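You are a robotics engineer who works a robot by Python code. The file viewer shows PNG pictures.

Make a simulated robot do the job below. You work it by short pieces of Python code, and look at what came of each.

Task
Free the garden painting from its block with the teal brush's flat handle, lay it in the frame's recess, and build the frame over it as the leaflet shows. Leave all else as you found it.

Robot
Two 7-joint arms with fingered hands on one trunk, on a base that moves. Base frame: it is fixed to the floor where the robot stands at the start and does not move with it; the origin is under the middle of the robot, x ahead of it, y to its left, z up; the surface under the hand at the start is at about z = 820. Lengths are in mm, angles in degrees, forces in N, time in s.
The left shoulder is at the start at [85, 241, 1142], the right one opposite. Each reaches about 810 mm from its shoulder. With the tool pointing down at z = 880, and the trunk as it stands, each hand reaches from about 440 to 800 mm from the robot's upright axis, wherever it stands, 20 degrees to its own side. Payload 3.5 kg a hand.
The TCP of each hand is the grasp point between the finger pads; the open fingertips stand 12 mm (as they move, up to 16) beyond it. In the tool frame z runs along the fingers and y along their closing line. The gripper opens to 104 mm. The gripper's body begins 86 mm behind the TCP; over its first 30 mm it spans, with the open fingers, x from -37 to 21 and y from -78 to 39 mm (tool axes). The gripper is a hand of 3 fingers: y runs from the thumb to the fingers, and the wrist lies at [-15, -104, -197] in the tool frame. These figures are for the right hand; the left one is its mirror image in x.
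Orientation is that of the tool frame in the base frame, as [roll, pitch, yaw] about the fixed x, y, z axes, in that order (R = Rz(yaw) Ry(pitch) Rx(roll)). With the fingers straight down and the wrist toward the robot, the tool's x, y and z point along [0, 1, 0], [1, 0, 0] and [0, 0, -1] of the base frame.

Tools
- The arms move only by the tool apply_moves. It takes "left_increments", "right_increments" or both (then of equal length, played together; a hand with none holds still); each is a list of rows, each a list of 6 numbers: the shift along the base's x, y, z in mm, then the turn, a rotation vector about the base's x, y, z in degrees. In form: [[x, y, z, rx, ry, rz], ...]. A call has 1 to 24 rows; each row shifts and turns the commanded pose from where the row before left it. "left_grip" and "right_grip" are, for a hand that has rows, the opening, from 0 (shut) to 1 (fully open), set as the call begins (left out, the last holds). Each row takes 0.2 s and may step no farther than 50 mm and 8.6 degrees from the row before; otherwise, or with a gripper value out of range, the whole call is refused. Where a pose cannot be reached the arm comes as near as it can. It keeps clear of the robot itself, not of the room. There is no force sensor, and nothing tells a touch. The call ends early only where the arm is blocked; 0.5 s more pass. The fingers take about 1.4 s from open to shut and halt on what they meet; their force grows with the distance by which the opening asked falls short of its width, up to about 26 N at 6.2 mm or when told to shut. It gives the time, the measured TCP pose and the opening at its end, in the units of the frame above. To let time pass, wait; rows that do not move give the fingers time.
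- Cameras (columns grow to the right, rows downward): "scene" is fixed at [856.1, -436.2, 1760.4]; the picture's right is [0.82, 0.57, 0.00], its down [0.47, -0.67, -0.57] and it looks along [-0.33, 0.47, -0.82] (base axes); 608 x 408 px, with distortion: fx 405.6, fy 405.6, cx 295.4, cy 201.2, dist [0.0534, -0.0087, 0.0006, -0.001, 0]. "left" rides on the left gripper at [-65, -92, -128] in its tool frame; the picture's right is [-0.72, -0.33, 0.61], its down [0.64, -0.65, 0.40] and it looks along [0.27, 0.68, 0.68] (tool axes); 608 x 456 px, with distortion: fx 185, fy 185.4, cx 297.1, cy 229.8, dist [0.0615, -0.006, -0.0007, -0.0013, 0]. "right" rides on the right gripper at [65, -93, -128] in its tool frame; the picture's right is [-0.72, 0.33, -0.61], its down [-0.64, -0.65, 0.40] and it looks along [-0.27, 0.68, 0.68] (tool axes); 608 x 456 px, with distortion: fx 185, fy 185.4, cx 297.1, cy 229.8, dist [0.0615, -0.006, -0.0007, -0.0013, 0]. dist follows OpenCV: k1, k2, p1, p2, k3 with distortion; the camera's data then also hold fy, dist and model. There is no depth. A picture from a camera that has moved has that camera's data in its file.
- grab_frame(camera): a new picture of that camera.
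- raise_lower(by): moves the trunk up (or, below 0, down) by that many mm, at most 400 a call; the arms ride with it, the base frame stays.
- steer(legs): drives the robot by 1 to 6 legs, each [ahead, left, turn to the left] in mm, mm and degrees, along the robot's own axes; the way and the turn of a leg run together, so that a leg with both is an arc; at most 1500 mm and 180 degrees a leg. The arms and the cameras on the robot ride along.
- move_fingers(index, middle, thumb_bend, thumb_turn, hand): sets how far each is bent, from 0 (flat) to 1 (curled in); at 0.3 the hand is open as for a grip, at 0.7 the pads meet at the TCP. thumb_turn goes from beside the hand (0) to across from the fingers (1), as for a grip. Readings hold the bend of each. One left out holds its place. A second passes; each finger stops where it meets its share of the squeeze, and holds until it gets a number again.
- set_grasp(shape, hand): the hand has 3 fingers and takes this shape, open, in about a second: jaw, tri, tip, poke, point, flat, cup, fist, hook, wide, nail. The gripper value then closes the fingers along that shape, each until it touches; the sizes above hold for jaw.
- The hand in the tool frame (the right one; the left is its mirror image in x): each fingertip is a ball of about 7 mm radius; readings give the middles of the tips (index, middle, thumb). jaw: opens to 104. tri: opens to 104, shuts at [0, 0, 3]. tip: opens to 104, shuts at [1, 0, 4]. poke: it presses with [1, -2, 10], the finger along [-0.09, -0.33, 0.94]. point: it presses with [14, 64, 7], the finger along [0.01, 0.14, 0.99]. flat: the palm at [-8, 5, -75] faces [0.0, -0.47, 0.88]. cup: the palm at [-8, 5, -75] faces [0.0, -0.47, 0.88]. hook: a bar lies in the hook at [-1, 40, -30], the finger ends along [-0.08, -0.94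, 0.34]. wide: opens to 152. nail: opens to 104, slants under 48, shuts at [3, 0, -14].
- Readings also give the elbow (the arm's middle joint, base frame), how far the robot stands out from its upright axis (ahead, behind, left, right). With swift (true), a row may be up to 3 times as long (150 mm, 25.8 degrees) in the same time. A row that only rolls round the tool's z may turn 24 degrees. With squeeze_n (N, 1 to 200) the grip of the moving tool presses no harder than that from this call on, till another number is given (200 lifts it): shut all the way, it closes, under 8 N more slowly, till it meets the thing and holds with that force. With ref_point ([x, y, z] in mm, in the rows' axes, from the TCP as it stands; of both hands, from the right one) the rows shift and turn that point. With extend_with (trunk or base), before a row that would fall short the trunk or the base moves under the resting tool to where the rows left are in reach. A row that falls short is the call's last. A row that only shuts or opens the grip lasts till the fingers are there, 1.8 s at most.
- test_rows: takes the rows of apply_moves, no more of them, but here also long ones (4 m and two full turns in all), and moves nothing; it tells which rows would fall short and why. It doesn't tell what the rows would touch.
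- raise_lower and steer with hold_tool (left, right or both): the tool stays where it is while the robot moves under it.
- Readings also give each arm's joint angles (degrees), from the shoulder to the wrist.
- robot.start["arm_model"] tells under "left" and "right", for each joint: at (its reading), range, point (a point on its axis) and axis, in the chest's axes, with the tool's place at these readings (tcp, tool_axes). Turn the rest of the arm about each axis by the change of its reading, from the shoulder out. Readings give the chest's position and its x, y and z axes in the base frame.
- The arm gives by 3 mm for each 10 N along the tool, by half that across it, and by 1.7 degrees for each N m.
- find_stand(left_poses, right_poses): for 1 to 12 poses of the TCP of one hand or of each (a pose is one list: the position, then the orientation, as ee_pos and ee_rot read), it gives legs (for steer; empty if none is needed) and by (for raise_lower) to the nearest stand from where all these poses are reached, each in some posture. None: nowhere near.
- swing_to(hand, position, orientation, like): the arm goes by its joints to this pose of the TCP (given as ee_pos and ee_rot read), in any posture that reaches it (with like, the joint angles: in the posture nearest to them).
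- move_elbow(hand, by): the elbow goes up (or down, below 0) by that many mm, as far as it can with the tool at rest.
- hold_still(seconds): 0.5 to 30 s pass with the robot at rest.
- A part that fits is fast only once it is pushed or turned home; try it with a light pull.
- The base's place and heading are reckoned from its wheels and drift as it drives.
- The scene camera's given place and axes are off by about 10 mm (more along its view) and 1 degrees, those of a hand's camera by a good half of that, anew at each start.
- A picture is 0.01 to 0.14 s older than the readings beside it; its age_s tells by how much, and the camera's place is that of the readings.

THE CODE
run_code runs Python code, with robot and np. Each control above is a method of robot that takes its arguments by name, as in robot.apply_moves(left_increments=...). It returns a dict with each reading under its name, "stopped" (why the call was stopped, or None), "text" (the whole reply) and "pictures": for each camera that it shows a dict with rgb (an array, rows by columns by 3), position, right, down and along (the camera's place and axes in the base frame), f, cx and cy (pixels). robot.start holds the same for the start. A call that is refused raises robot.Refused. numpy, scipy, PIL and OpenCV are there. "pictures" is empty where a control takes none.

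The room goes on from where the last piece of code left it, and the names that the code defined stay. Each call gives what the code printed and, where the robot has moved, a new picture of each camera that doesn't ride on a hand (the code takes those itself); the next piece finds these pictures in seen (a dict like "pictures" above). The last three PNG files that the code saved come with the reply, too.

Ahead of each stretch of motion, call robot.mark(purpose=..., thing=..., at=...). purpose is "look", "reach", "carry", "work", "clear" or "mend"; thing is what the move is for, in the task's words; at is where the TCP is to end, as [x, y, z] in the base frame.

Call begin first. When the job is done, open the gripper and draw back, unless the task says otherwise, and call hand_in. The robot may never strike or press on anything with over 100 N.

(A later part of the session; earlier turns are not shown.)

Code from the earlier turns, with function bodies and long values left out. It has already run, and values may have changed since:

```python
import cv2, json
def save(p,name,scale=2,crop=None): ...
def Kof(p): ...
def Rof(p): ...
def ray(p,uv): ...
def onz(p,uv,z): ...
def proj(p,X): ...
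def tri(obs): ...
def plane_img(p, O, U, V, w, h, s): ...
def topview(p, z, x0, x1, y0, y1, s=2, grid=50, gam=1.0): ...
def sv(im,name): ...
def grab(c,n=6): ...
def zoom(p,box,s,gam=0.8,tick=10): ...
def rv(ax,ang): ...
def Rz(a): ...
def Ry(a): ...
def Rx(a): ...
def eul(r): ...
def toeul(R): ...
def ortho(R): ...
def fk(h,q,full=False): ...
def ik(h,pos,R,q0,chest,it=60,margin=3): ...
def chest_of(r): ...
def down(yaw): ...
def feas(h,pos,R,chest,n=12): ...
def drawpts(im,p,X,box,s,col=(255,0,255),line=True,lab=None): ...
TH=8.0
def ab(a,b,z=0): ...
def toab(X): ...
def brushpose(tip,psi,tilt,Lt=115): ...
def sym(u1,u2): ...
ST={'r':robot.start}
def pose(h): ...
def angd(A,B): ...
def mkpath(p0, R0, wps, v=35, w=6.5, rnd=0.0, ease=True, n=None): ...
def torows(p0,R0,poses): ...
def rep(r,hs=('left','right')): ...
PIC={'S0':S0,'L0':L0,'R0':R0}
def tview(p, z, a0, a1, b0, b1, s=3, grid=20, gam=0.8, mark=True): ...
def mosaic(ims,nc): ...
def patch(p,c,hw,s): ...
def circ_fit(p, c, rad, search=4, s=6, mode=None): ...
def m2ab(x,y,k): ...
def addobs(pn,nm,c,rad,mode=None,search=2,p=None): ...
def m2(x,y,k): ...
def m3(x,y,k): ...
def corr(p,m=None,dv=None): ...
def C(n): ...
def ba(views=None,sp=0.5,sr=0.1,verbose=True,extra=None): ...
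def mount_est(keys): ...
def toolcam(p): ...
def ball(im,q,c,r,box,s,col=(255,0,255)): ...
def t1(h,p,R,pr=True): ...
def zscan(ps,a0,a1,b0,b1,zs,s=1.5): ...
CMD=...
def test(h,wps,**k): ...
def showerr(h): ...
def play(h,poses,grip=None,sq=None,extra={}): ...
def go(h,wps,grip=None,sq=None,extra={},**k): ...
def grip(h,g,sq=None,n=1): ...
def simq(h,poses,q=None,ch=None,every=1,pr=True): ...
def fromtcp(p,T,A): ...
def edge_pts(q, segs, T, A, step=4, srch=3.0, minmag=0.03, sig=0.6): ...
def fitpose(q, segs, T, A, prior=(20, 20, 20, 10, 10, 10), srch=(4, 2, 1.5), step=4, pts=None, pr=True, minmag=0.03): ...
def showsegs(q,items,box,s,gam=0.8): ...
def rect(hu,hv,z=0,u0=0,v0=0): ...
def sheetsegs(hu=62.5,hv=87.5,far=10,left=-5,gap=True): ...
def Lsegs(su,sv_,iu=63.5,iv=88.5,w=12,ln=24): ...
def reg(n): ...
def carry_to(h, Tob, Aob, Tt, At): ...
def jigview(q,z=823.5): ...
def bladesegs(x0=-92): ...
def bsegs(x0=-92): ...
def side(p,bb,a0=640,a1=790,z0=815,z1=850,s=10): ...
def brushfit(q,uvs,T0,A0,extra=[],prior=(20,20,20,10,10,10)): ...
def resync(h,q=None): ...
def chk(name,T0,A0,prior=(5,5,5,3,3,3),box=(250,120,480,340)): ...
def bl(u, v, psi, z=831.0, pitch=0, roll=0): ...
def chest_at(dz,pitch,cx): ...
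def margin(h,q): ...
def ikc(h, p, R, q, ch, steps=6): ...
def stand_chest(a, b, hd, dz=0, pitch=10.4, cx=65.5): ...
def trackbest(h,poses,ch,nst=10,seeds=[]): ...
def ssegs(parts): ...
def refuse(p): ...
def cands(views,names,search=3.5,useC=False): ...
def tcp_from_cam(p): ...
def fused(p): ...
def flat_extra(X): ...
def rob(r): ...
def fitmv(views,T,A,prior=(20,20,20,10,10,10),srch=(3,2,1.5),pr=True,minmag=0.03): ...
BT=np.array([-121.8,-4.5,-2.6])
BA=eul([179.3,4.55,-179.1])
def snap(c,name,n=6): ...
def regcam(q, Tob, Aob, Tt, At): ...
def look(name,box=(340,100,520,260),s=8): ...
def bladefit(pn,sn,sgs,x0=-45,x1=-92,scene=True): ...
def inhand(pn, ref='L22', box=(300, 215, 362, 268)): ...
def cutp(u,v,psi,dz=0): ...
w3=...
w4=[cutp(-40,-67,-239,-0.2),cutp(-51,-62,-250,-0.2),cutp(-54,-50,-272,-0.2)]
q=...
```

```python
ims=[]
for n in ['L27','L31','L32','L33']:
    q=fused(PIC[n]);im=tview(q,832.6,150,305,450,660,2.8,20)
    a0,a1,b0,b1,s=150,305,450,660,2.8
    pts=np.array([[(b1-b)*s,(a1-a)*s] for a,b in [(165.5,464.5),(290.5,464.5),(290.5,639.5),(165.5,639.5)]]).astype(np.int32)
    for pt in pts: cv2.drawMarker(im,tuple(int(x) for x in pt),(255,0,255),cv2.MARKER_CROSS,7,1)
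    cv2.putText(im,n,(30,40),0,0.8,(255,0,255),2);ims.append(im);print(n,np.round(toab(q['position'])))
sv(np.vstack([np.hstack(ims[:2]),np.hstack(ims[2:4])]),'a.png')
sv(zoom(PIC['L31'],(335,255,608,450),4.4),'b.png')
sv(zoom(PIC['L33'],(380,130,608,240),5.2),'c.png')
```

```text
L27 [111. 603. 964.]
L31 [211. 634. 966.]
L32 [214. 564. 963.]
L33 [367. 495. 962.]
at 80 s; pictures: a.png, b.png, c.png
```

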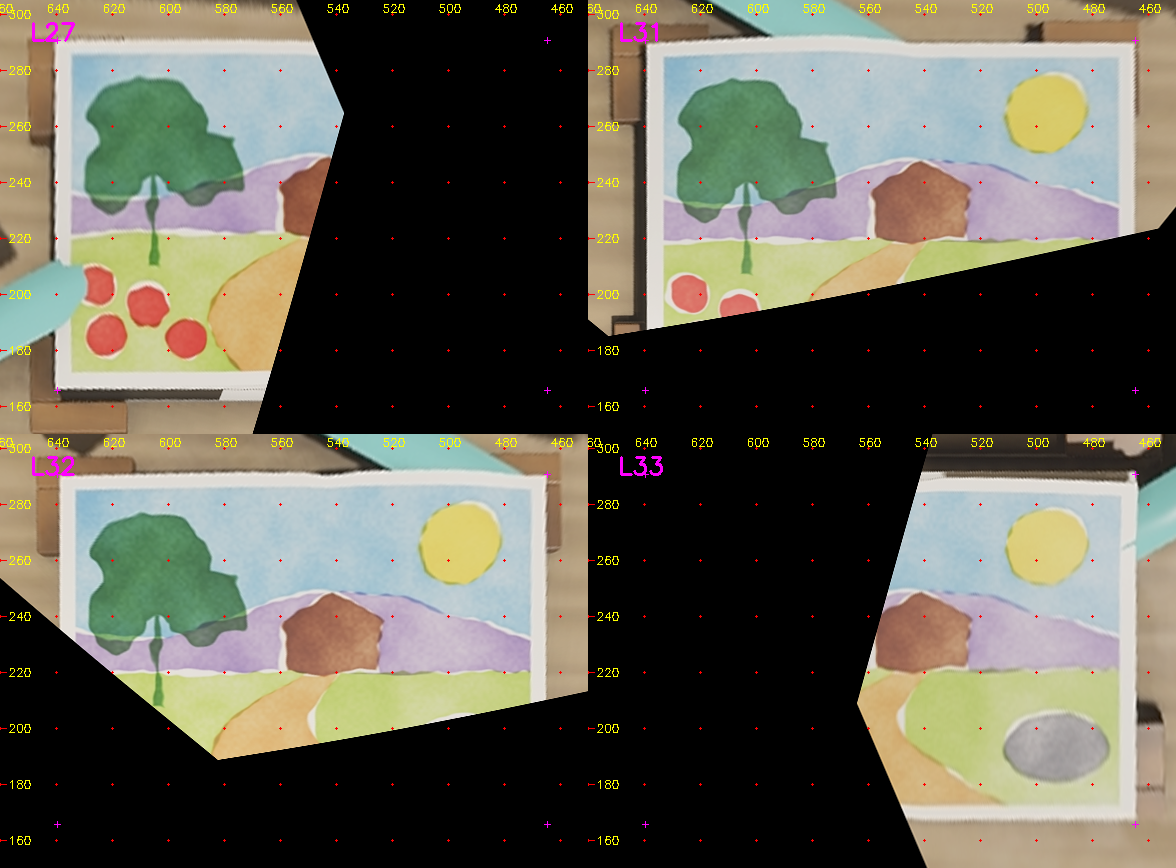

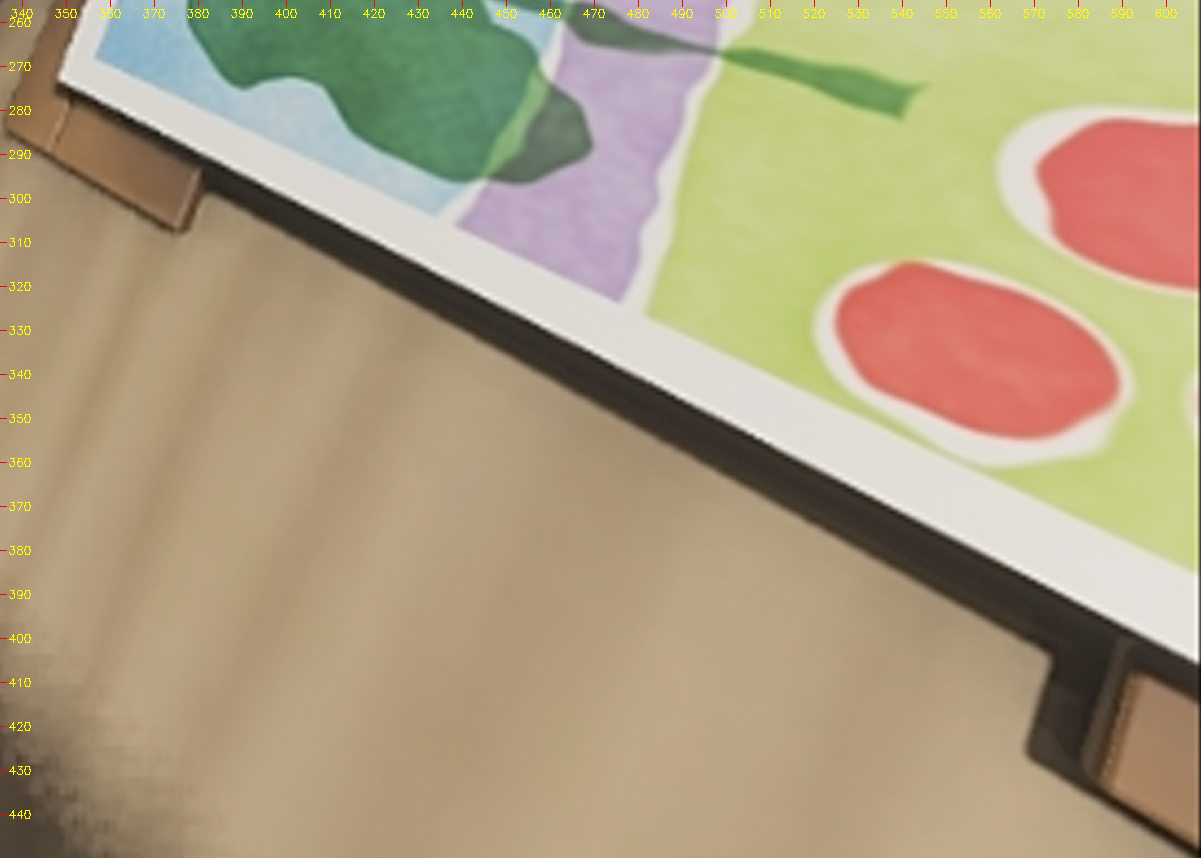

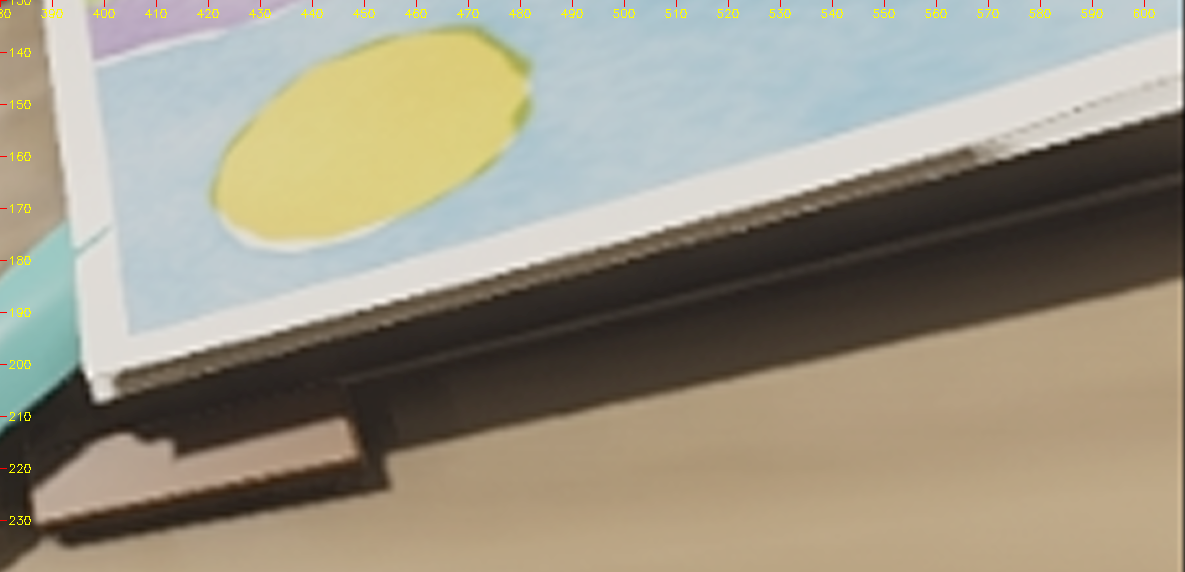

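```python
snap('scene','S9',16)
a=zoom(PIC['S8'],(255,40,330,95),8);b=zoom(PIC['S9'],(255,40,330,95),8)
sv(np.hstack([a,b]),'a.png')
from scipy.optimize import least_squares
from scipy.ndimage import map_coordinates,gaussian_filter
def localshift(A,B,c,r):
    yy,xx=np.mgrid[c[1]-r:c[1]+r+1,c[0]-r:c[0]+r+1].astype(float)
    A=gaussian_filter(A.astype(float),(0.6,0.6,0));B=gaussian_filter(B.astype(float),(0.6,0.6,0))
    def f(x): return np.concatenate([(map_coordinates(B[...,k],[yy+x[1],xx+x[0]],order=3)*x[2]-map_coordinates(A[...,k],[yy,xx],order=3)).ravel() for k in range(3)])
    s=least_squares(f,[0.01,0.01,1]);return s.x,np.sqrt(np.mean(s.fun**2))
qs=fused(PIC['S9'])
for nm,(aa,bb) in dict(tree=(255,605),flowers=(195,605),house=(235,542),sun=(265,497)).items():
    uv=proj(qs,ab(aa,bb,832.6)[None])[0];x,e=localshift(PIC['S8']['rgb'],PIC['S9']['rgb'],np.round(uv).astype(int),5)
    print(nm,np.round(uv),np.round(x,2),round(e,1),np.round(toab(onz(qs,uv+x[:2],832.6))-toab(onz(qs,uv,832.6)),1))
```

```text
tree [304.  60.] [-0.38  0.27  0.94] 8.1 [[-0.5 -2.   0. ]]
flowers [289.  55.] [1.19 4.69 0.99] 35.3 [[ 16.2 -22.1   0. ]]
house [291.  68.] [-0.3  -0.38  0.99] 6.2 [[-1.9  1.4  0. ]]
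sun [293.  78.] [-0.46 -1.92  1.01] 5.3 [[-6.1  8.4  0. ]]
at 80 s; pictures: a.png
```

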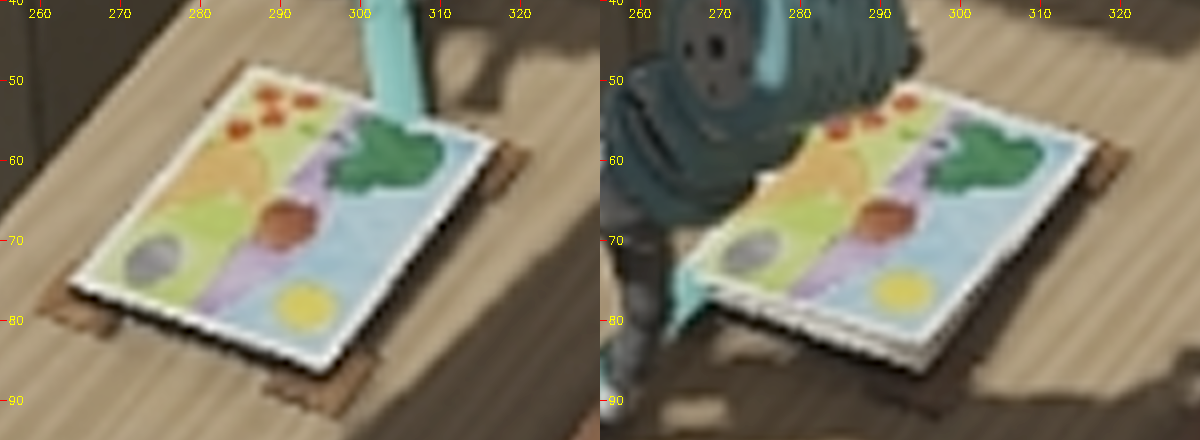

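```python
sv(zoom(PIC['S9'],(262,45,325,92),18,gam=1.0),'a.png')
p=snap('right','R1',10);q=fused(p)
uv=proj(q,np.array([ab(228,552,832.6)]))[0];print(uv,toab(q['position']))
save(p,'r.png',2)
```

```text
[-1000. -1000.] [ 261.14485987   26.49745843 1286.20219237]
at 80 s; pictures: a.png, r.png
```

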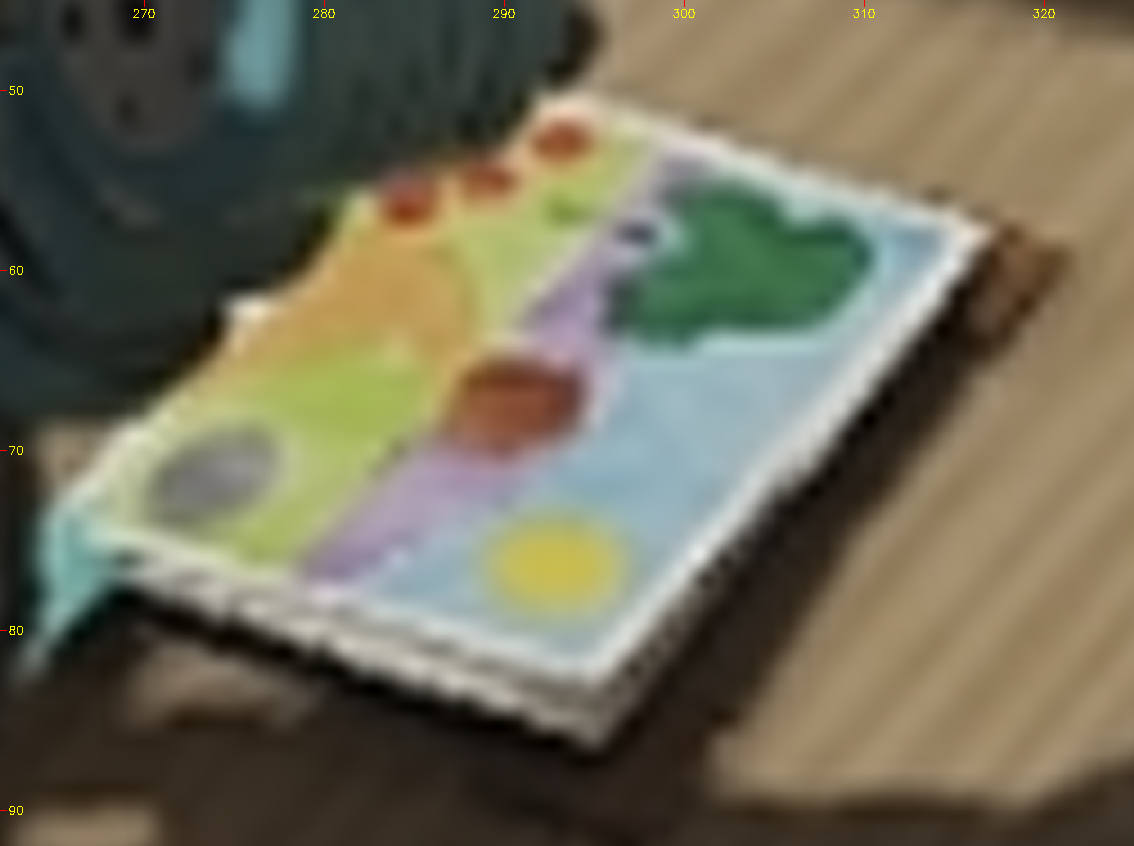

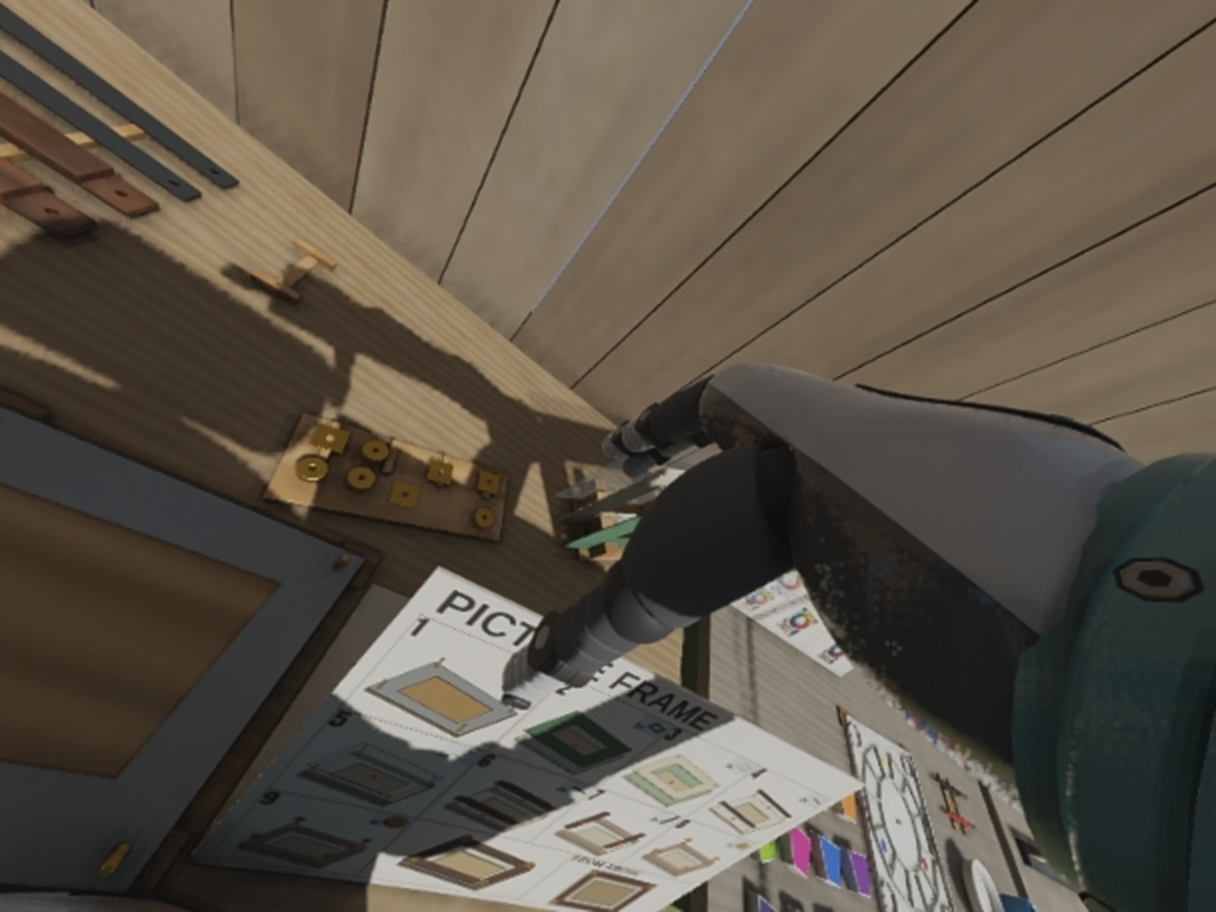

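```python
w5=[cutp(-59.5,-48,-274.5,-0.6),cutp(-58,-8,-278,-0.6)]
t=test('left',w5,v=8,w=3)
if 'every row' in t['text']:
    robot.mark(purpose='work',thing='garden painting',at=[float(x) for x in w5[-1][0]])
    r=go('left',w5,v=8,w=3,rnd=0.3)
    q=look('L35',box=(350,110,470,240),s=7)
    save(PIC['L35'],'l.png',2)
    snap('scene','S10',12);sv(np.hstack([zoom(PIC['S10'],(255,40,330,95),8),cv2.resize(tview(q,832.6,140,320,440,680,4,20),(587,440))]),'t.png')
```

```text
9 every row is in reach
t 82.0 stopped None base [-1.9, -2.5, 0.1] chest [65.3, 0.2, 1145.2]
  left [90.5, 440.1, 841.8] [179.3, -5.1, -88.7] w 15.4 q [-5.9, 131.3, -53.5, 139.5, -72.6, 45.0, 11.6] elb [155.8, 484.4, 1312.0]
  ab [150.9 423.2 841.8] err [ 0.3 -0.7  0.4] [-0.07 -0.07  0.35]
blade uv [[370.99, 204.17], [329.78, 240.45]] tip (block axes) [-58.4  -8.2   1.5]
at 82 s; pictures: scene, a.png, l.png, t.png
```

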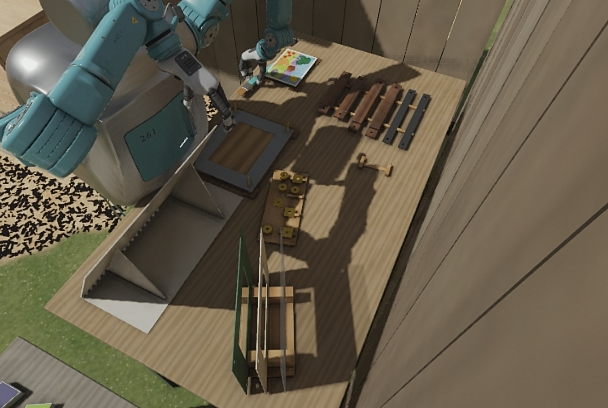

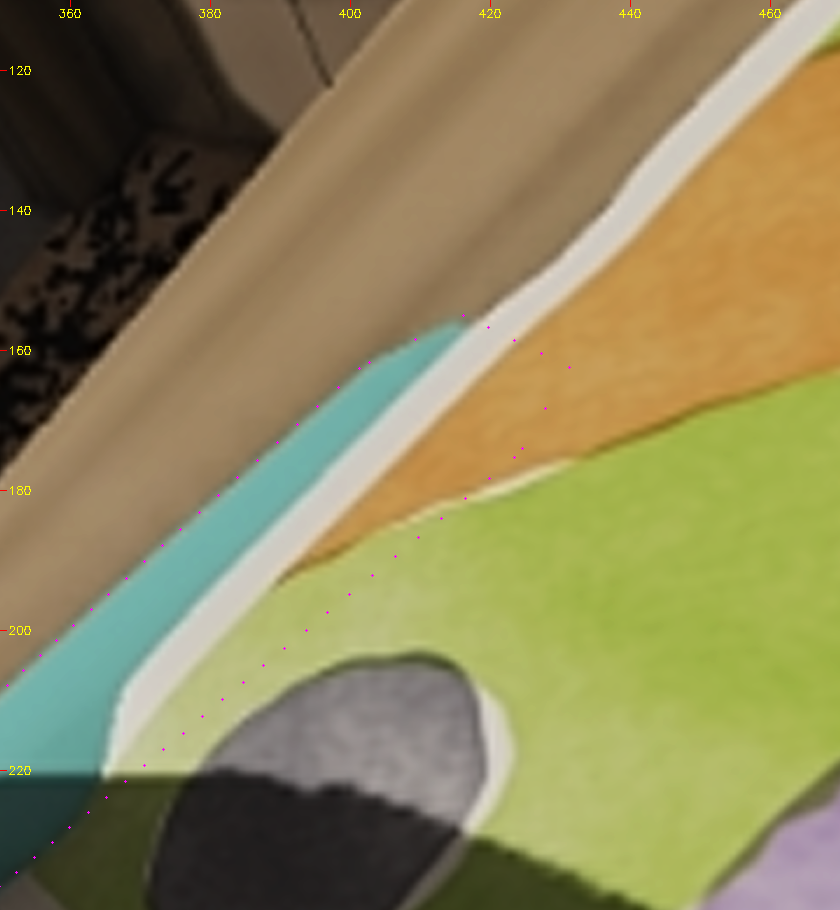

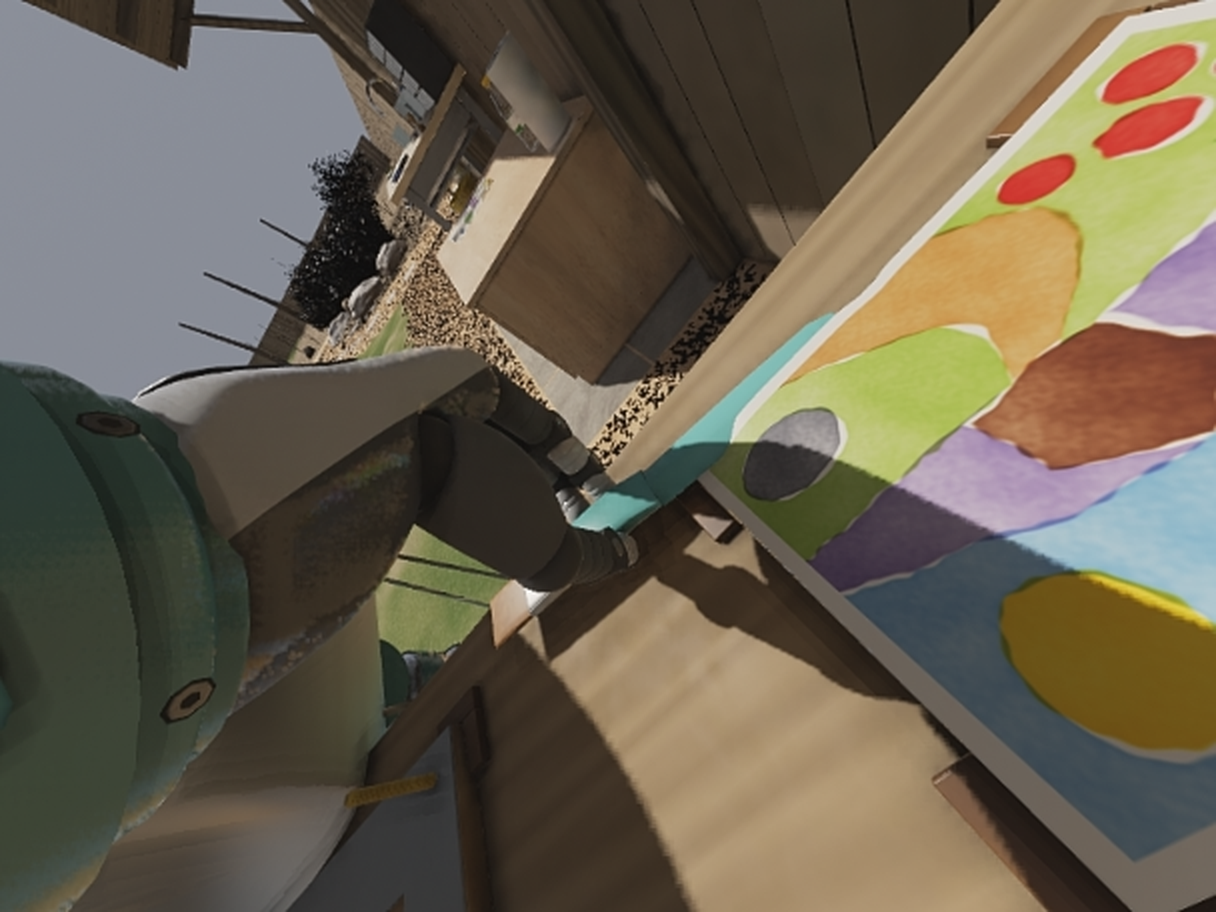

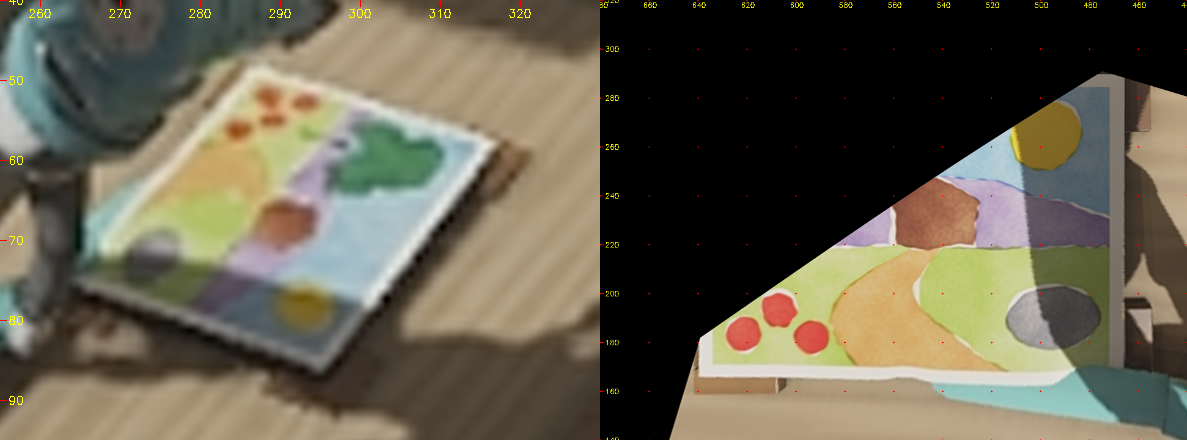

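```python
for w6 in ([cutp(-52,2,-295,-0.6),cutp(-48,6,-320,-0.6),cutp(-44,2,-350,-0.6),cutp(-36,0,-360,-0.6),bl(10,0,-360,833.2,1.5),bl(28,0,-360,833.2,1.5)],):
    t=test('left',w6,v=14,w=6)
    P=mkpath(*CMD['left'],w6,v=14,w=6);o=simq('left',P,every=2)
```

```text
20 left hand would fall short: row 4, 5, 6, 7, 8, 10, 12 (row 4: joint 4 at its end (1 is at the shoulder); short by 10.0 mm and 5.0 degrees; another posture of the arm reaches the last pose; with extend_with the robot looks for a place from which the rows are in reach)
0 [146. 427. 841.] [ -7 132 -54 140 -76  44  12] 0.0 elb [ 221.  455. 1312.]
2 [128. 441. 841.] [ -9 132 -57 141 -86  42   8] 0.048 elb [ 227.  453. 1310.]
4 [110. 457. 841.] [-12 133 -61 141 -98  39   6] 0.1 elb [ 233.  452. 1308.]
6 [ 93. 475. 841.] [ -17  133  -67  141 -118   32   10] 0.141 elb [ 246.  449. 1303.]
8 [ 80. 494. 841.] [ -20  132  -74  141 -147   30   24] 0.153 elb [ 249.  452. 1296.]
10 [ 72. 515. 841.] [   4  129  -94  141 -161   40   11] 0.13 elb [ 170.  473. 1310.]
12 [ 64. 536. 841.] [  51  142 -121  141 -161   51  -32] 0.071 elb [  -7.  452. 1302.]
14 [ 76. 554. 842.] [  56  144 -120  141 -161   52  -44] 0.045 elb [ -26.  446. 1293.]
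16 [103. 554. 843.] [  56  142 -117  141 -159   54  -44] 0.021 elb [ -21.  454. 1287.]
18 [128. 554. 843.] [  54  138 -111  141 -154   57  -43] 0.02 elb [   0.  467. 1284.]
19 [135. 554. 843.] [  53  137 -109  141 -153   58  -43] 0.018 elb [   6.  470. 1283.]
at 82 s; pictures: scene
```

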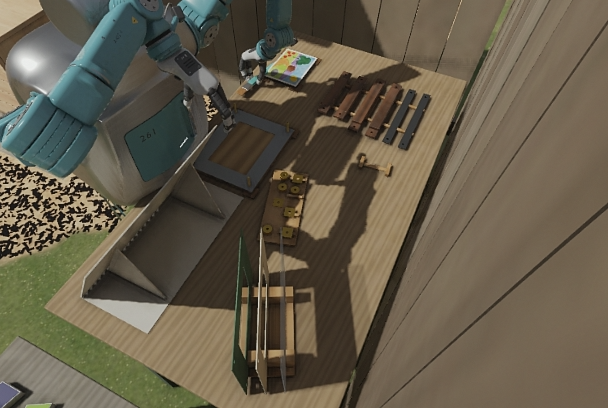

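```python
w6=[cutp(-58,-8,-278,5.5)]
robot.mark(purpose='work',thing='garden painting',at=[float(x) for x in w6[-1][0]])
r=go('left',w6,v=3,w=3)
q=look('L36',box=(330,110,470,270),s=6)
save(PIC['L36'],'l.png',2)
snap('scene','S11',12);sv(np.hstack([zoom(PIC['S11'],(255,40,330,95),8),cv2.resize(tview(q,832.6,140,320,440,680,4,20),(587,440))]),'t.png')
```

```text
t 83.1 stopped None base [-1.9, -2.5, 0.1] chest [65.3, 0.2, 1145.2]
  left [89.8, 439.0, 847.8] [179.1, -5.2, -88.8] w 14.6 q [-4.9, 132.5, -54.2, 140.2, -71.7, 45.2, 10.6] elb [150.4, 480.5, 1322.0]
  ab [150.  422.2 847.8] err [-0.6 -1.7  0.3] [-0.15  0.14  0.23]
blade uv [[371.79, 204.92], [330.67, 241.73]] tip (block axes) [-58.2  -8.9   6.3]
at 83 s; pictures: scene, a.png, l.png, t.png
```

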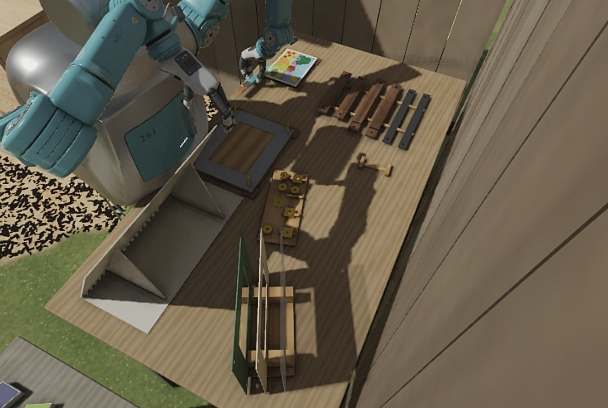

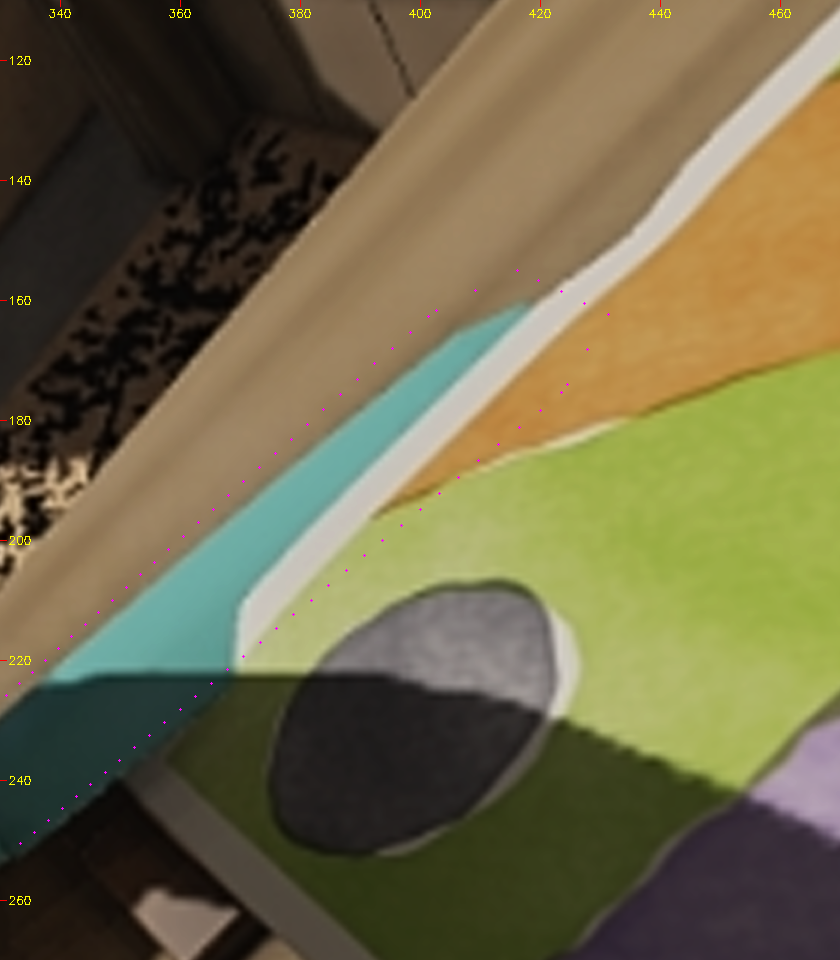

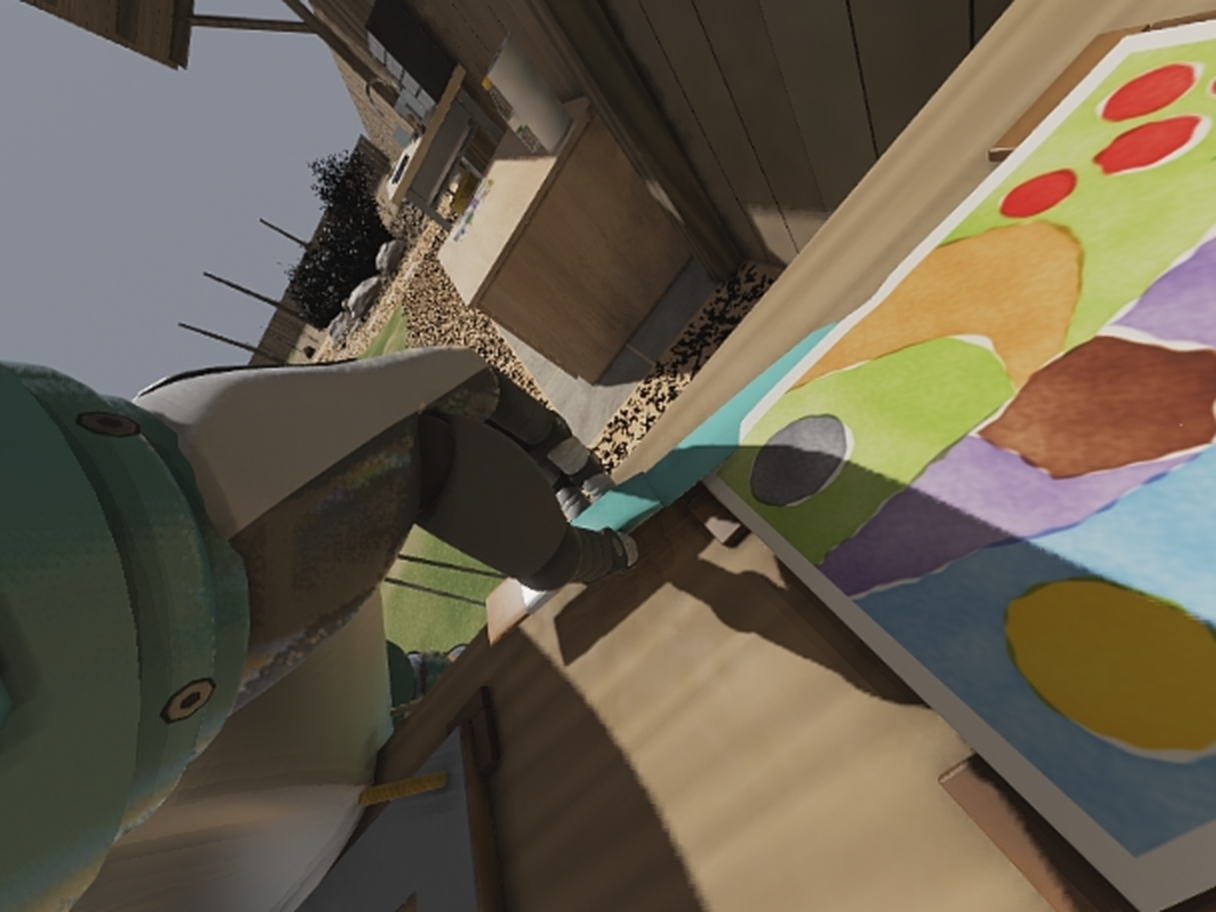

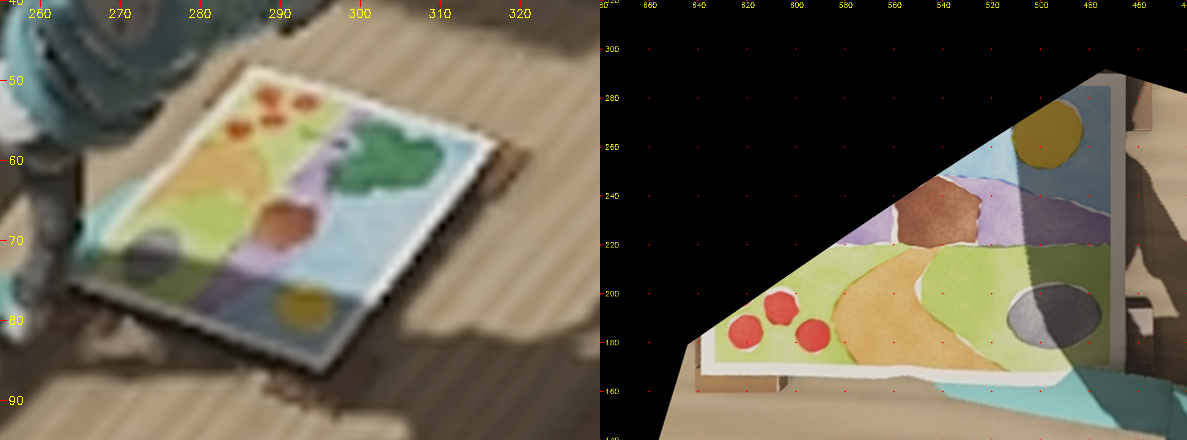

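```python
ims=[]
for n in ['L23','L27','L31','L34','L35','L36']:
    im=zoom(PIC[n],(235,225,345,330),3.6);cv2.putText(im,n,(30,40),0,0.8,(255,0,255),2);ims.append(im)
sv(np.vstack([np.hstack(ims[:3]),np.hstack(ims[3:])]),'a.png')
```

```text
at 83 s; pictures: a.png
```

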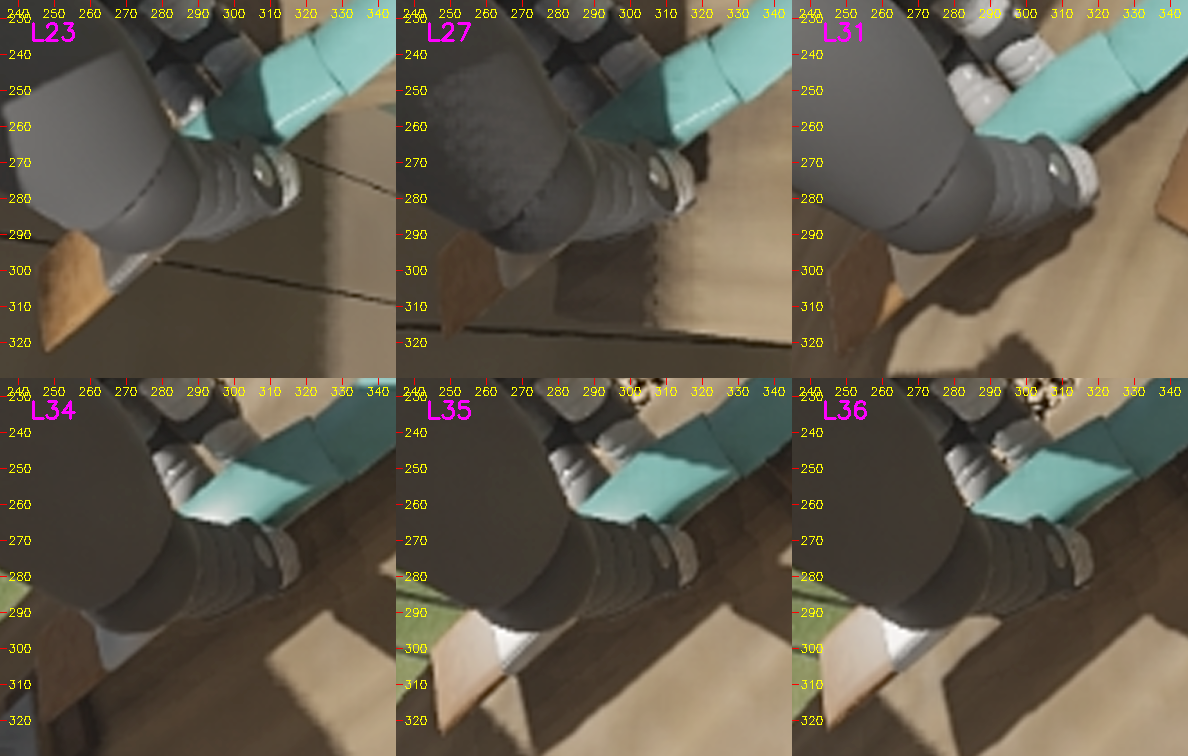

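```python
W=[cutp(-56,-66,-272,-0.6),cutp(-48,-68,-250,-0.8),cutp(-50,-74,-255,-0.8),cutp(-51,-72,-298,-0.8),cutp(-47,-10,-300,-0.6),cutp(-47,68,-302,-0.6),cutp(-46,70,-360,-0.6),cutp(-44,70,-418,-0.6),cutp(40,69,-420,-0.6)]
cp,cA=chest_of(ST['r'])
for dz in (60,120):
    ch=(cp+np.array([0,0,dz]),cA);q=np.array(ST['r']['left_joint angles'])
    P=mkpath(*CMD['left'],W,v=14,w=6,ease=False)
    print('dz',dz)
    for i,(p,R) in enumerate(P):
        q,e=ikc('left',p,R,q,ch,4)
        if i%3==0: print(i,np.round(toab(p)),round(toeul(Rz(-TH)@R@BA)[2]),np.round(q).astype(int),round(e,3))
```

```text
dz 60
0 [154. 411. 846.] 83 [ -6 115 -50 135 -85  52  25] 0.0
3 [164. 370. 842.] 87 [ 14 104 -60 137 -89  66  37] 0.0
6 [201. 367. 841.] 102 [ 18 103 -58 130 -76  65  38] 0.001
9 [200. 361. 841.] 102 [ 15 102 -55 131 -77  65  40] 0.001
12 [163. 367. 841.] 84 [  8 103 -54 138 -91  67  37] 0.001
15 [126. 372. 841.] 66 [   0  102  -53  144 -106   71   34] 0.05
18 [118. 406. 841.] 61 [   8  107  -66  144 -112   67   28] 0.024
21 [118. 447. 841.] 60 [  13  112  -74  140 -113   62   19] 0.001
24 [116. 489. 841.] 59 [  15  115  -79  134 -111   57   10] 0.0
27 [110. 528. 841.] 53 [  14  117  -82  129 -115   52    3] 0.0
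30 [ 93. 560. 841.] 35 [  18  118  -94  129 -137   49    0] 0.0
33 [ 76. 593. 841.] 17 [  50  125 -121  127 -155   52  -21] 0.0
36 [ 61. 626. 841.] -1 [  78  144 -131  120 -163   45  -59] 0.0
39 [ 80. 657. 841.] -18 [  83  146 -130  112 -162   30  -81] 0.0
42 [ 99. 688. 841.] -36 [  88  145 -128  101 -143   14 -117] 0.0
45 [117. 719. 841.] -54 [  69  126 -135   86 -113  -19 -139] 0.0
48 [154. 727. 841.] -59 [  34  111 -125   83  -89  -38 -143] 0.0
51 [196. 727. 841.] -60 [  -4  107  -96   83  -79  -45 -140] 0.0
dz 120
0 [154. 411. 846.] 83 [-16 102 -41 126 -93  56  29] 0.0
3 [164. 370. 842.] 87 [ 12  93 -61 128 -96  66  38] 0.0
6 [201. 367. 841.] 102 [ 14  92 -59 121 -83  64  39] 0.0
9 [200. 361. 841.] 102 [ 17  91 -61 122 -85  65  41] 0.0
12 [163. 367. 841.] 84 [ 15  91 -64 129 -99  69  38] 0.0
15 [126. 372. 841.] 66 [  13   90  -71  136 -116   74   37] 0.0
18 [118. 406. 841.] 61 [   6   94  -67  135 -119   70   30] 0.0
21 [118. 447. 841.] 60 [   4  100  -69  130 -118   62   23] 0.0
24 [116. 489. 841.] 59 [   6  103  -74  125 -116   56   14] 0.0
27 [110. 528. 841.] 53 [   5  105  -76  121 -119   51    8] 0.0
30 [ 93. 560. 841.] 35 [  10  105  -89  121 -140   50    7] 0.0
33 [ 76. 593. 841.] 17 [  41  108 -122  118 -161   50   -2] 0.0
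36 [ 61. 626. 841.] -1 [  97  146 -139  112 -164   48  -72] 0.023
39 [ 80. 657. 841.] -18 [  99  146 -137  104 -164   32  -89] 0.017
42 [ 99. 688. 841.] -36 [ 102  145 -135   93 -147   15 -122] 0.0
45 [117. 719. 841.] -54 [  93  128 -145   77 -136  -12 -128] 0.001
48 [154. 727. 841.] -59 [  92  122 -146   74 -137  -14 -125] 0.0
51 [196. 727. 841.] -60 [  89  117 -144   74 -127  -12 -131] 0.001
at 83 s; pictures: none, as the robot has not moved
```

```python
import time
w7=[bl(-57.5,-20,-276,833.2,0.5,2),bl(-57,-56,-272,833.4,1,7),bl(-40,-60,-255,833.4,1,7)]
t=test('left',w7,v=11,w=4)
if 'every row' in t['text']:
    robot.mark(purpose='mend',thing='garden painting',at=[float(x) for x in w7[-1][0]])
    r=go('left',w7,v=11,w=4,rnd=0.3)
    q=look('L37',box=(330,110,470,270),s=6)
    save(PIC['L37'],'l.png',2)
    snap('scene','S12',12);sv(np.hstack([zoom(PIC['S12'],(255,40,330,95),8),cv2.resize(tview(q,832.6,140,320,440,680,4,20),(587,440))]),'t.png')
```

```text
12 every row is in reach
t 86.0 stopped None base [-1.9, -2.5, 0.1] chest [65.1, 0.2, 1145.8]
  left [163.7, 399.8, 842.4] [172.1, -5.7, -65.5] w 15.0 q [-10.1, 121.6, -33.3, 125.8, -47.2, 61.9, 21.1] elb [155.5, 506.3, 1268.1]
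  ab [217.7 373.1 842.4] err [-0.1 -1.1 -0.5] [-0.32 -0.01 -0.02]
blade uv [[370.93, 204.13], [329.76, 240.33]] tip (block axes) [-40.  -60.6  -0.2]
at 86 s; pictures: scene, a.png, l.png, t.png
```

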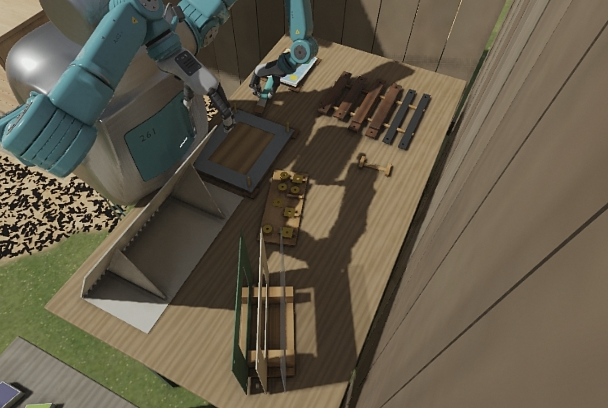

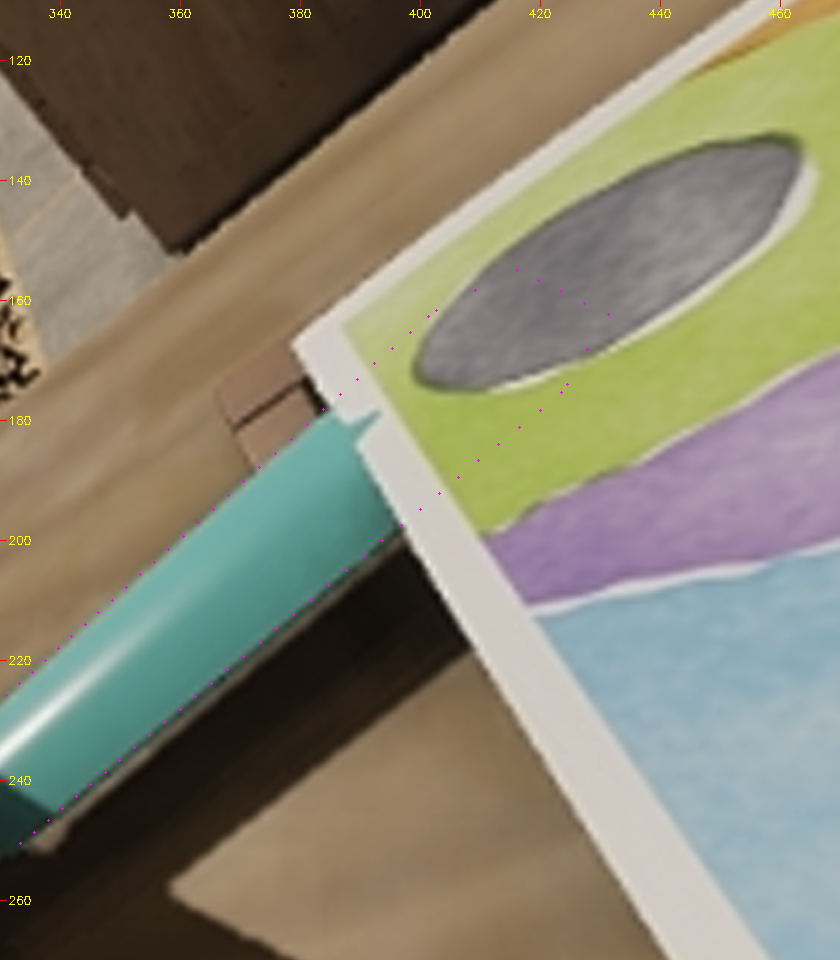

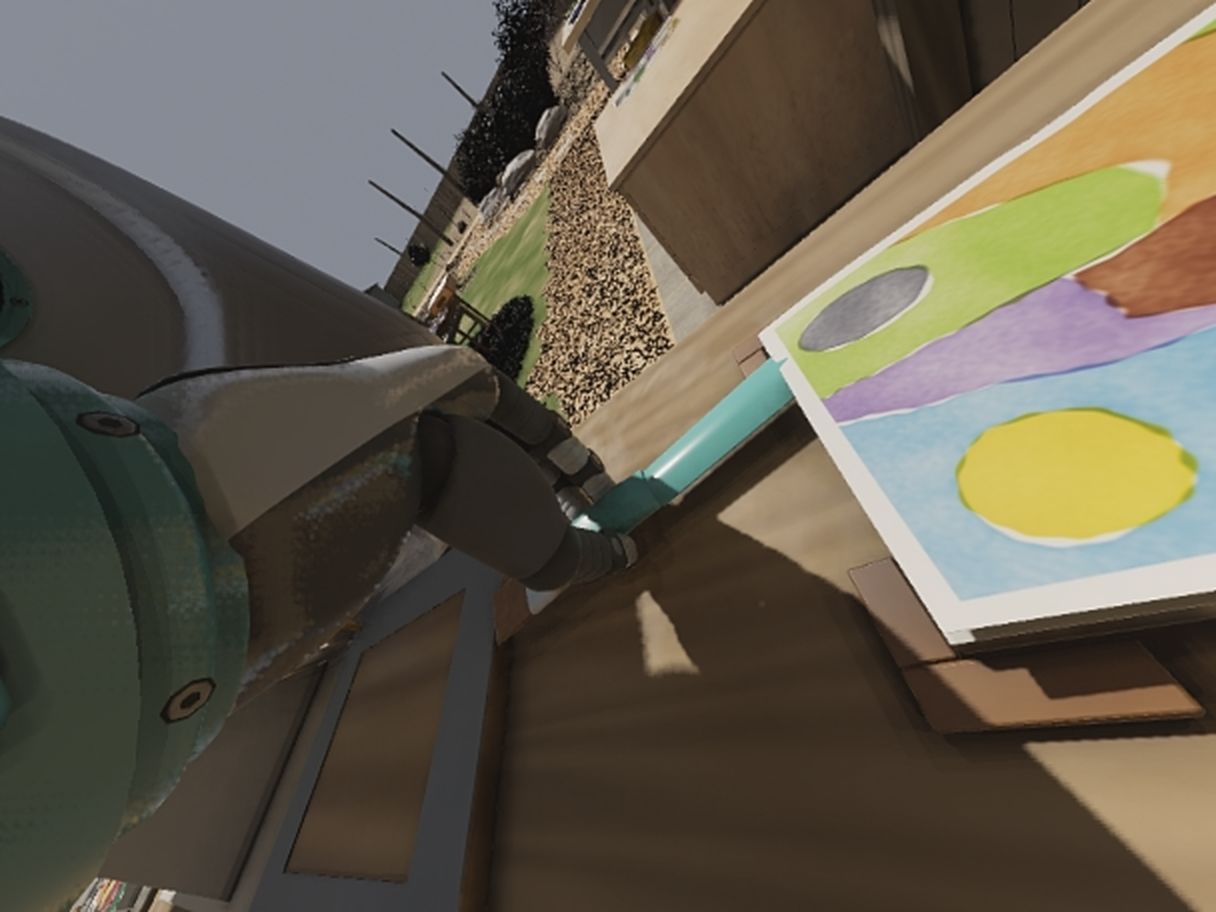

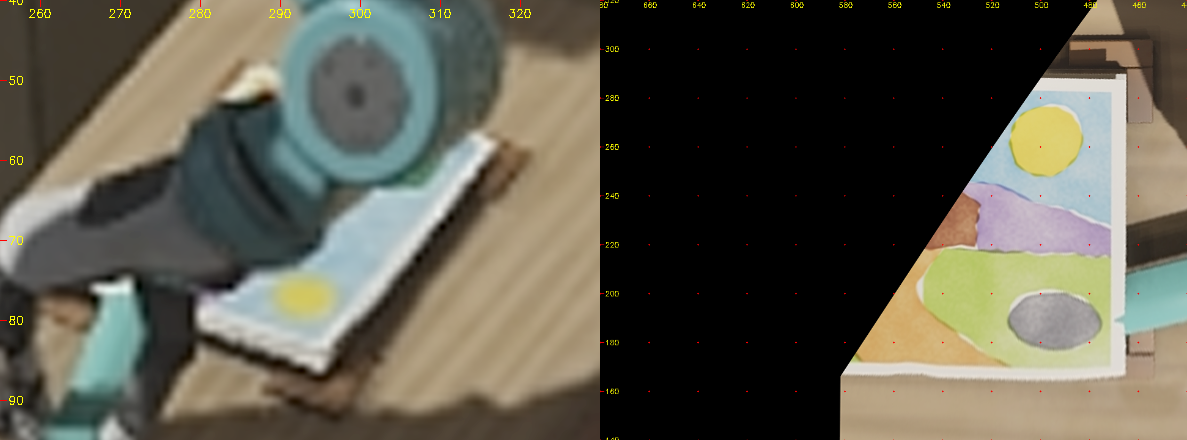

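```python
robot.mark(purpose='mend',thing='garden painting',at=[float(x) for x in bl(-52,-72,-296,833.4,1,-6)[0]])
r=robot.raise_lower(by=100,hold_tool='left');ST['r']=r;print(r['stopped']);rep(r,('left','right'));showerr('left');print(r['chest axes'],r['trunk travel left (down, up)'])
CMD['right']=pose('right')
w8=[bl(-43,-71,-256,833.4,1,-2),bl(-50,-73,-268,833.4,1,-6),bl(-52,-72,-296,833.4,1,-6)]
t=test('left',w8,v=8,w=4)
```

```text
None
t 88.3 stopped None base [-1.9, -2.5, 0.1] chest [34.4, -1.1, 1245.2]
  left [163.5, 399.8, 842.2] [172.0, -5.6, -65.5] w 14.9 q [-56.7, 108.6, 4.8, 109.4, -56.6, 62.3, 26.5] elb [157.0, 523.6, 1263.4]
  right [347.2, -3.2, 1258.1] [-180.0, -0.1, 90.0] w 103.6 q [120.2, 11.3, -66.7, 115.0, 87.2, -113.8, 100.6] elb [326.0, -272.8, 1378.7]
  ab [217.6 373.2 842.2] err [-0.3 -1.  -0.7] [-0.26  0.11 -0.02]
[[0.9952, 0.0, -0.0981], [0.0, 1.0, 0.0], [0.0981, 0.0, 0.9952]] [-340.0, 414.0]
16 every row is in reach
at 88 s; pictures: scene
```

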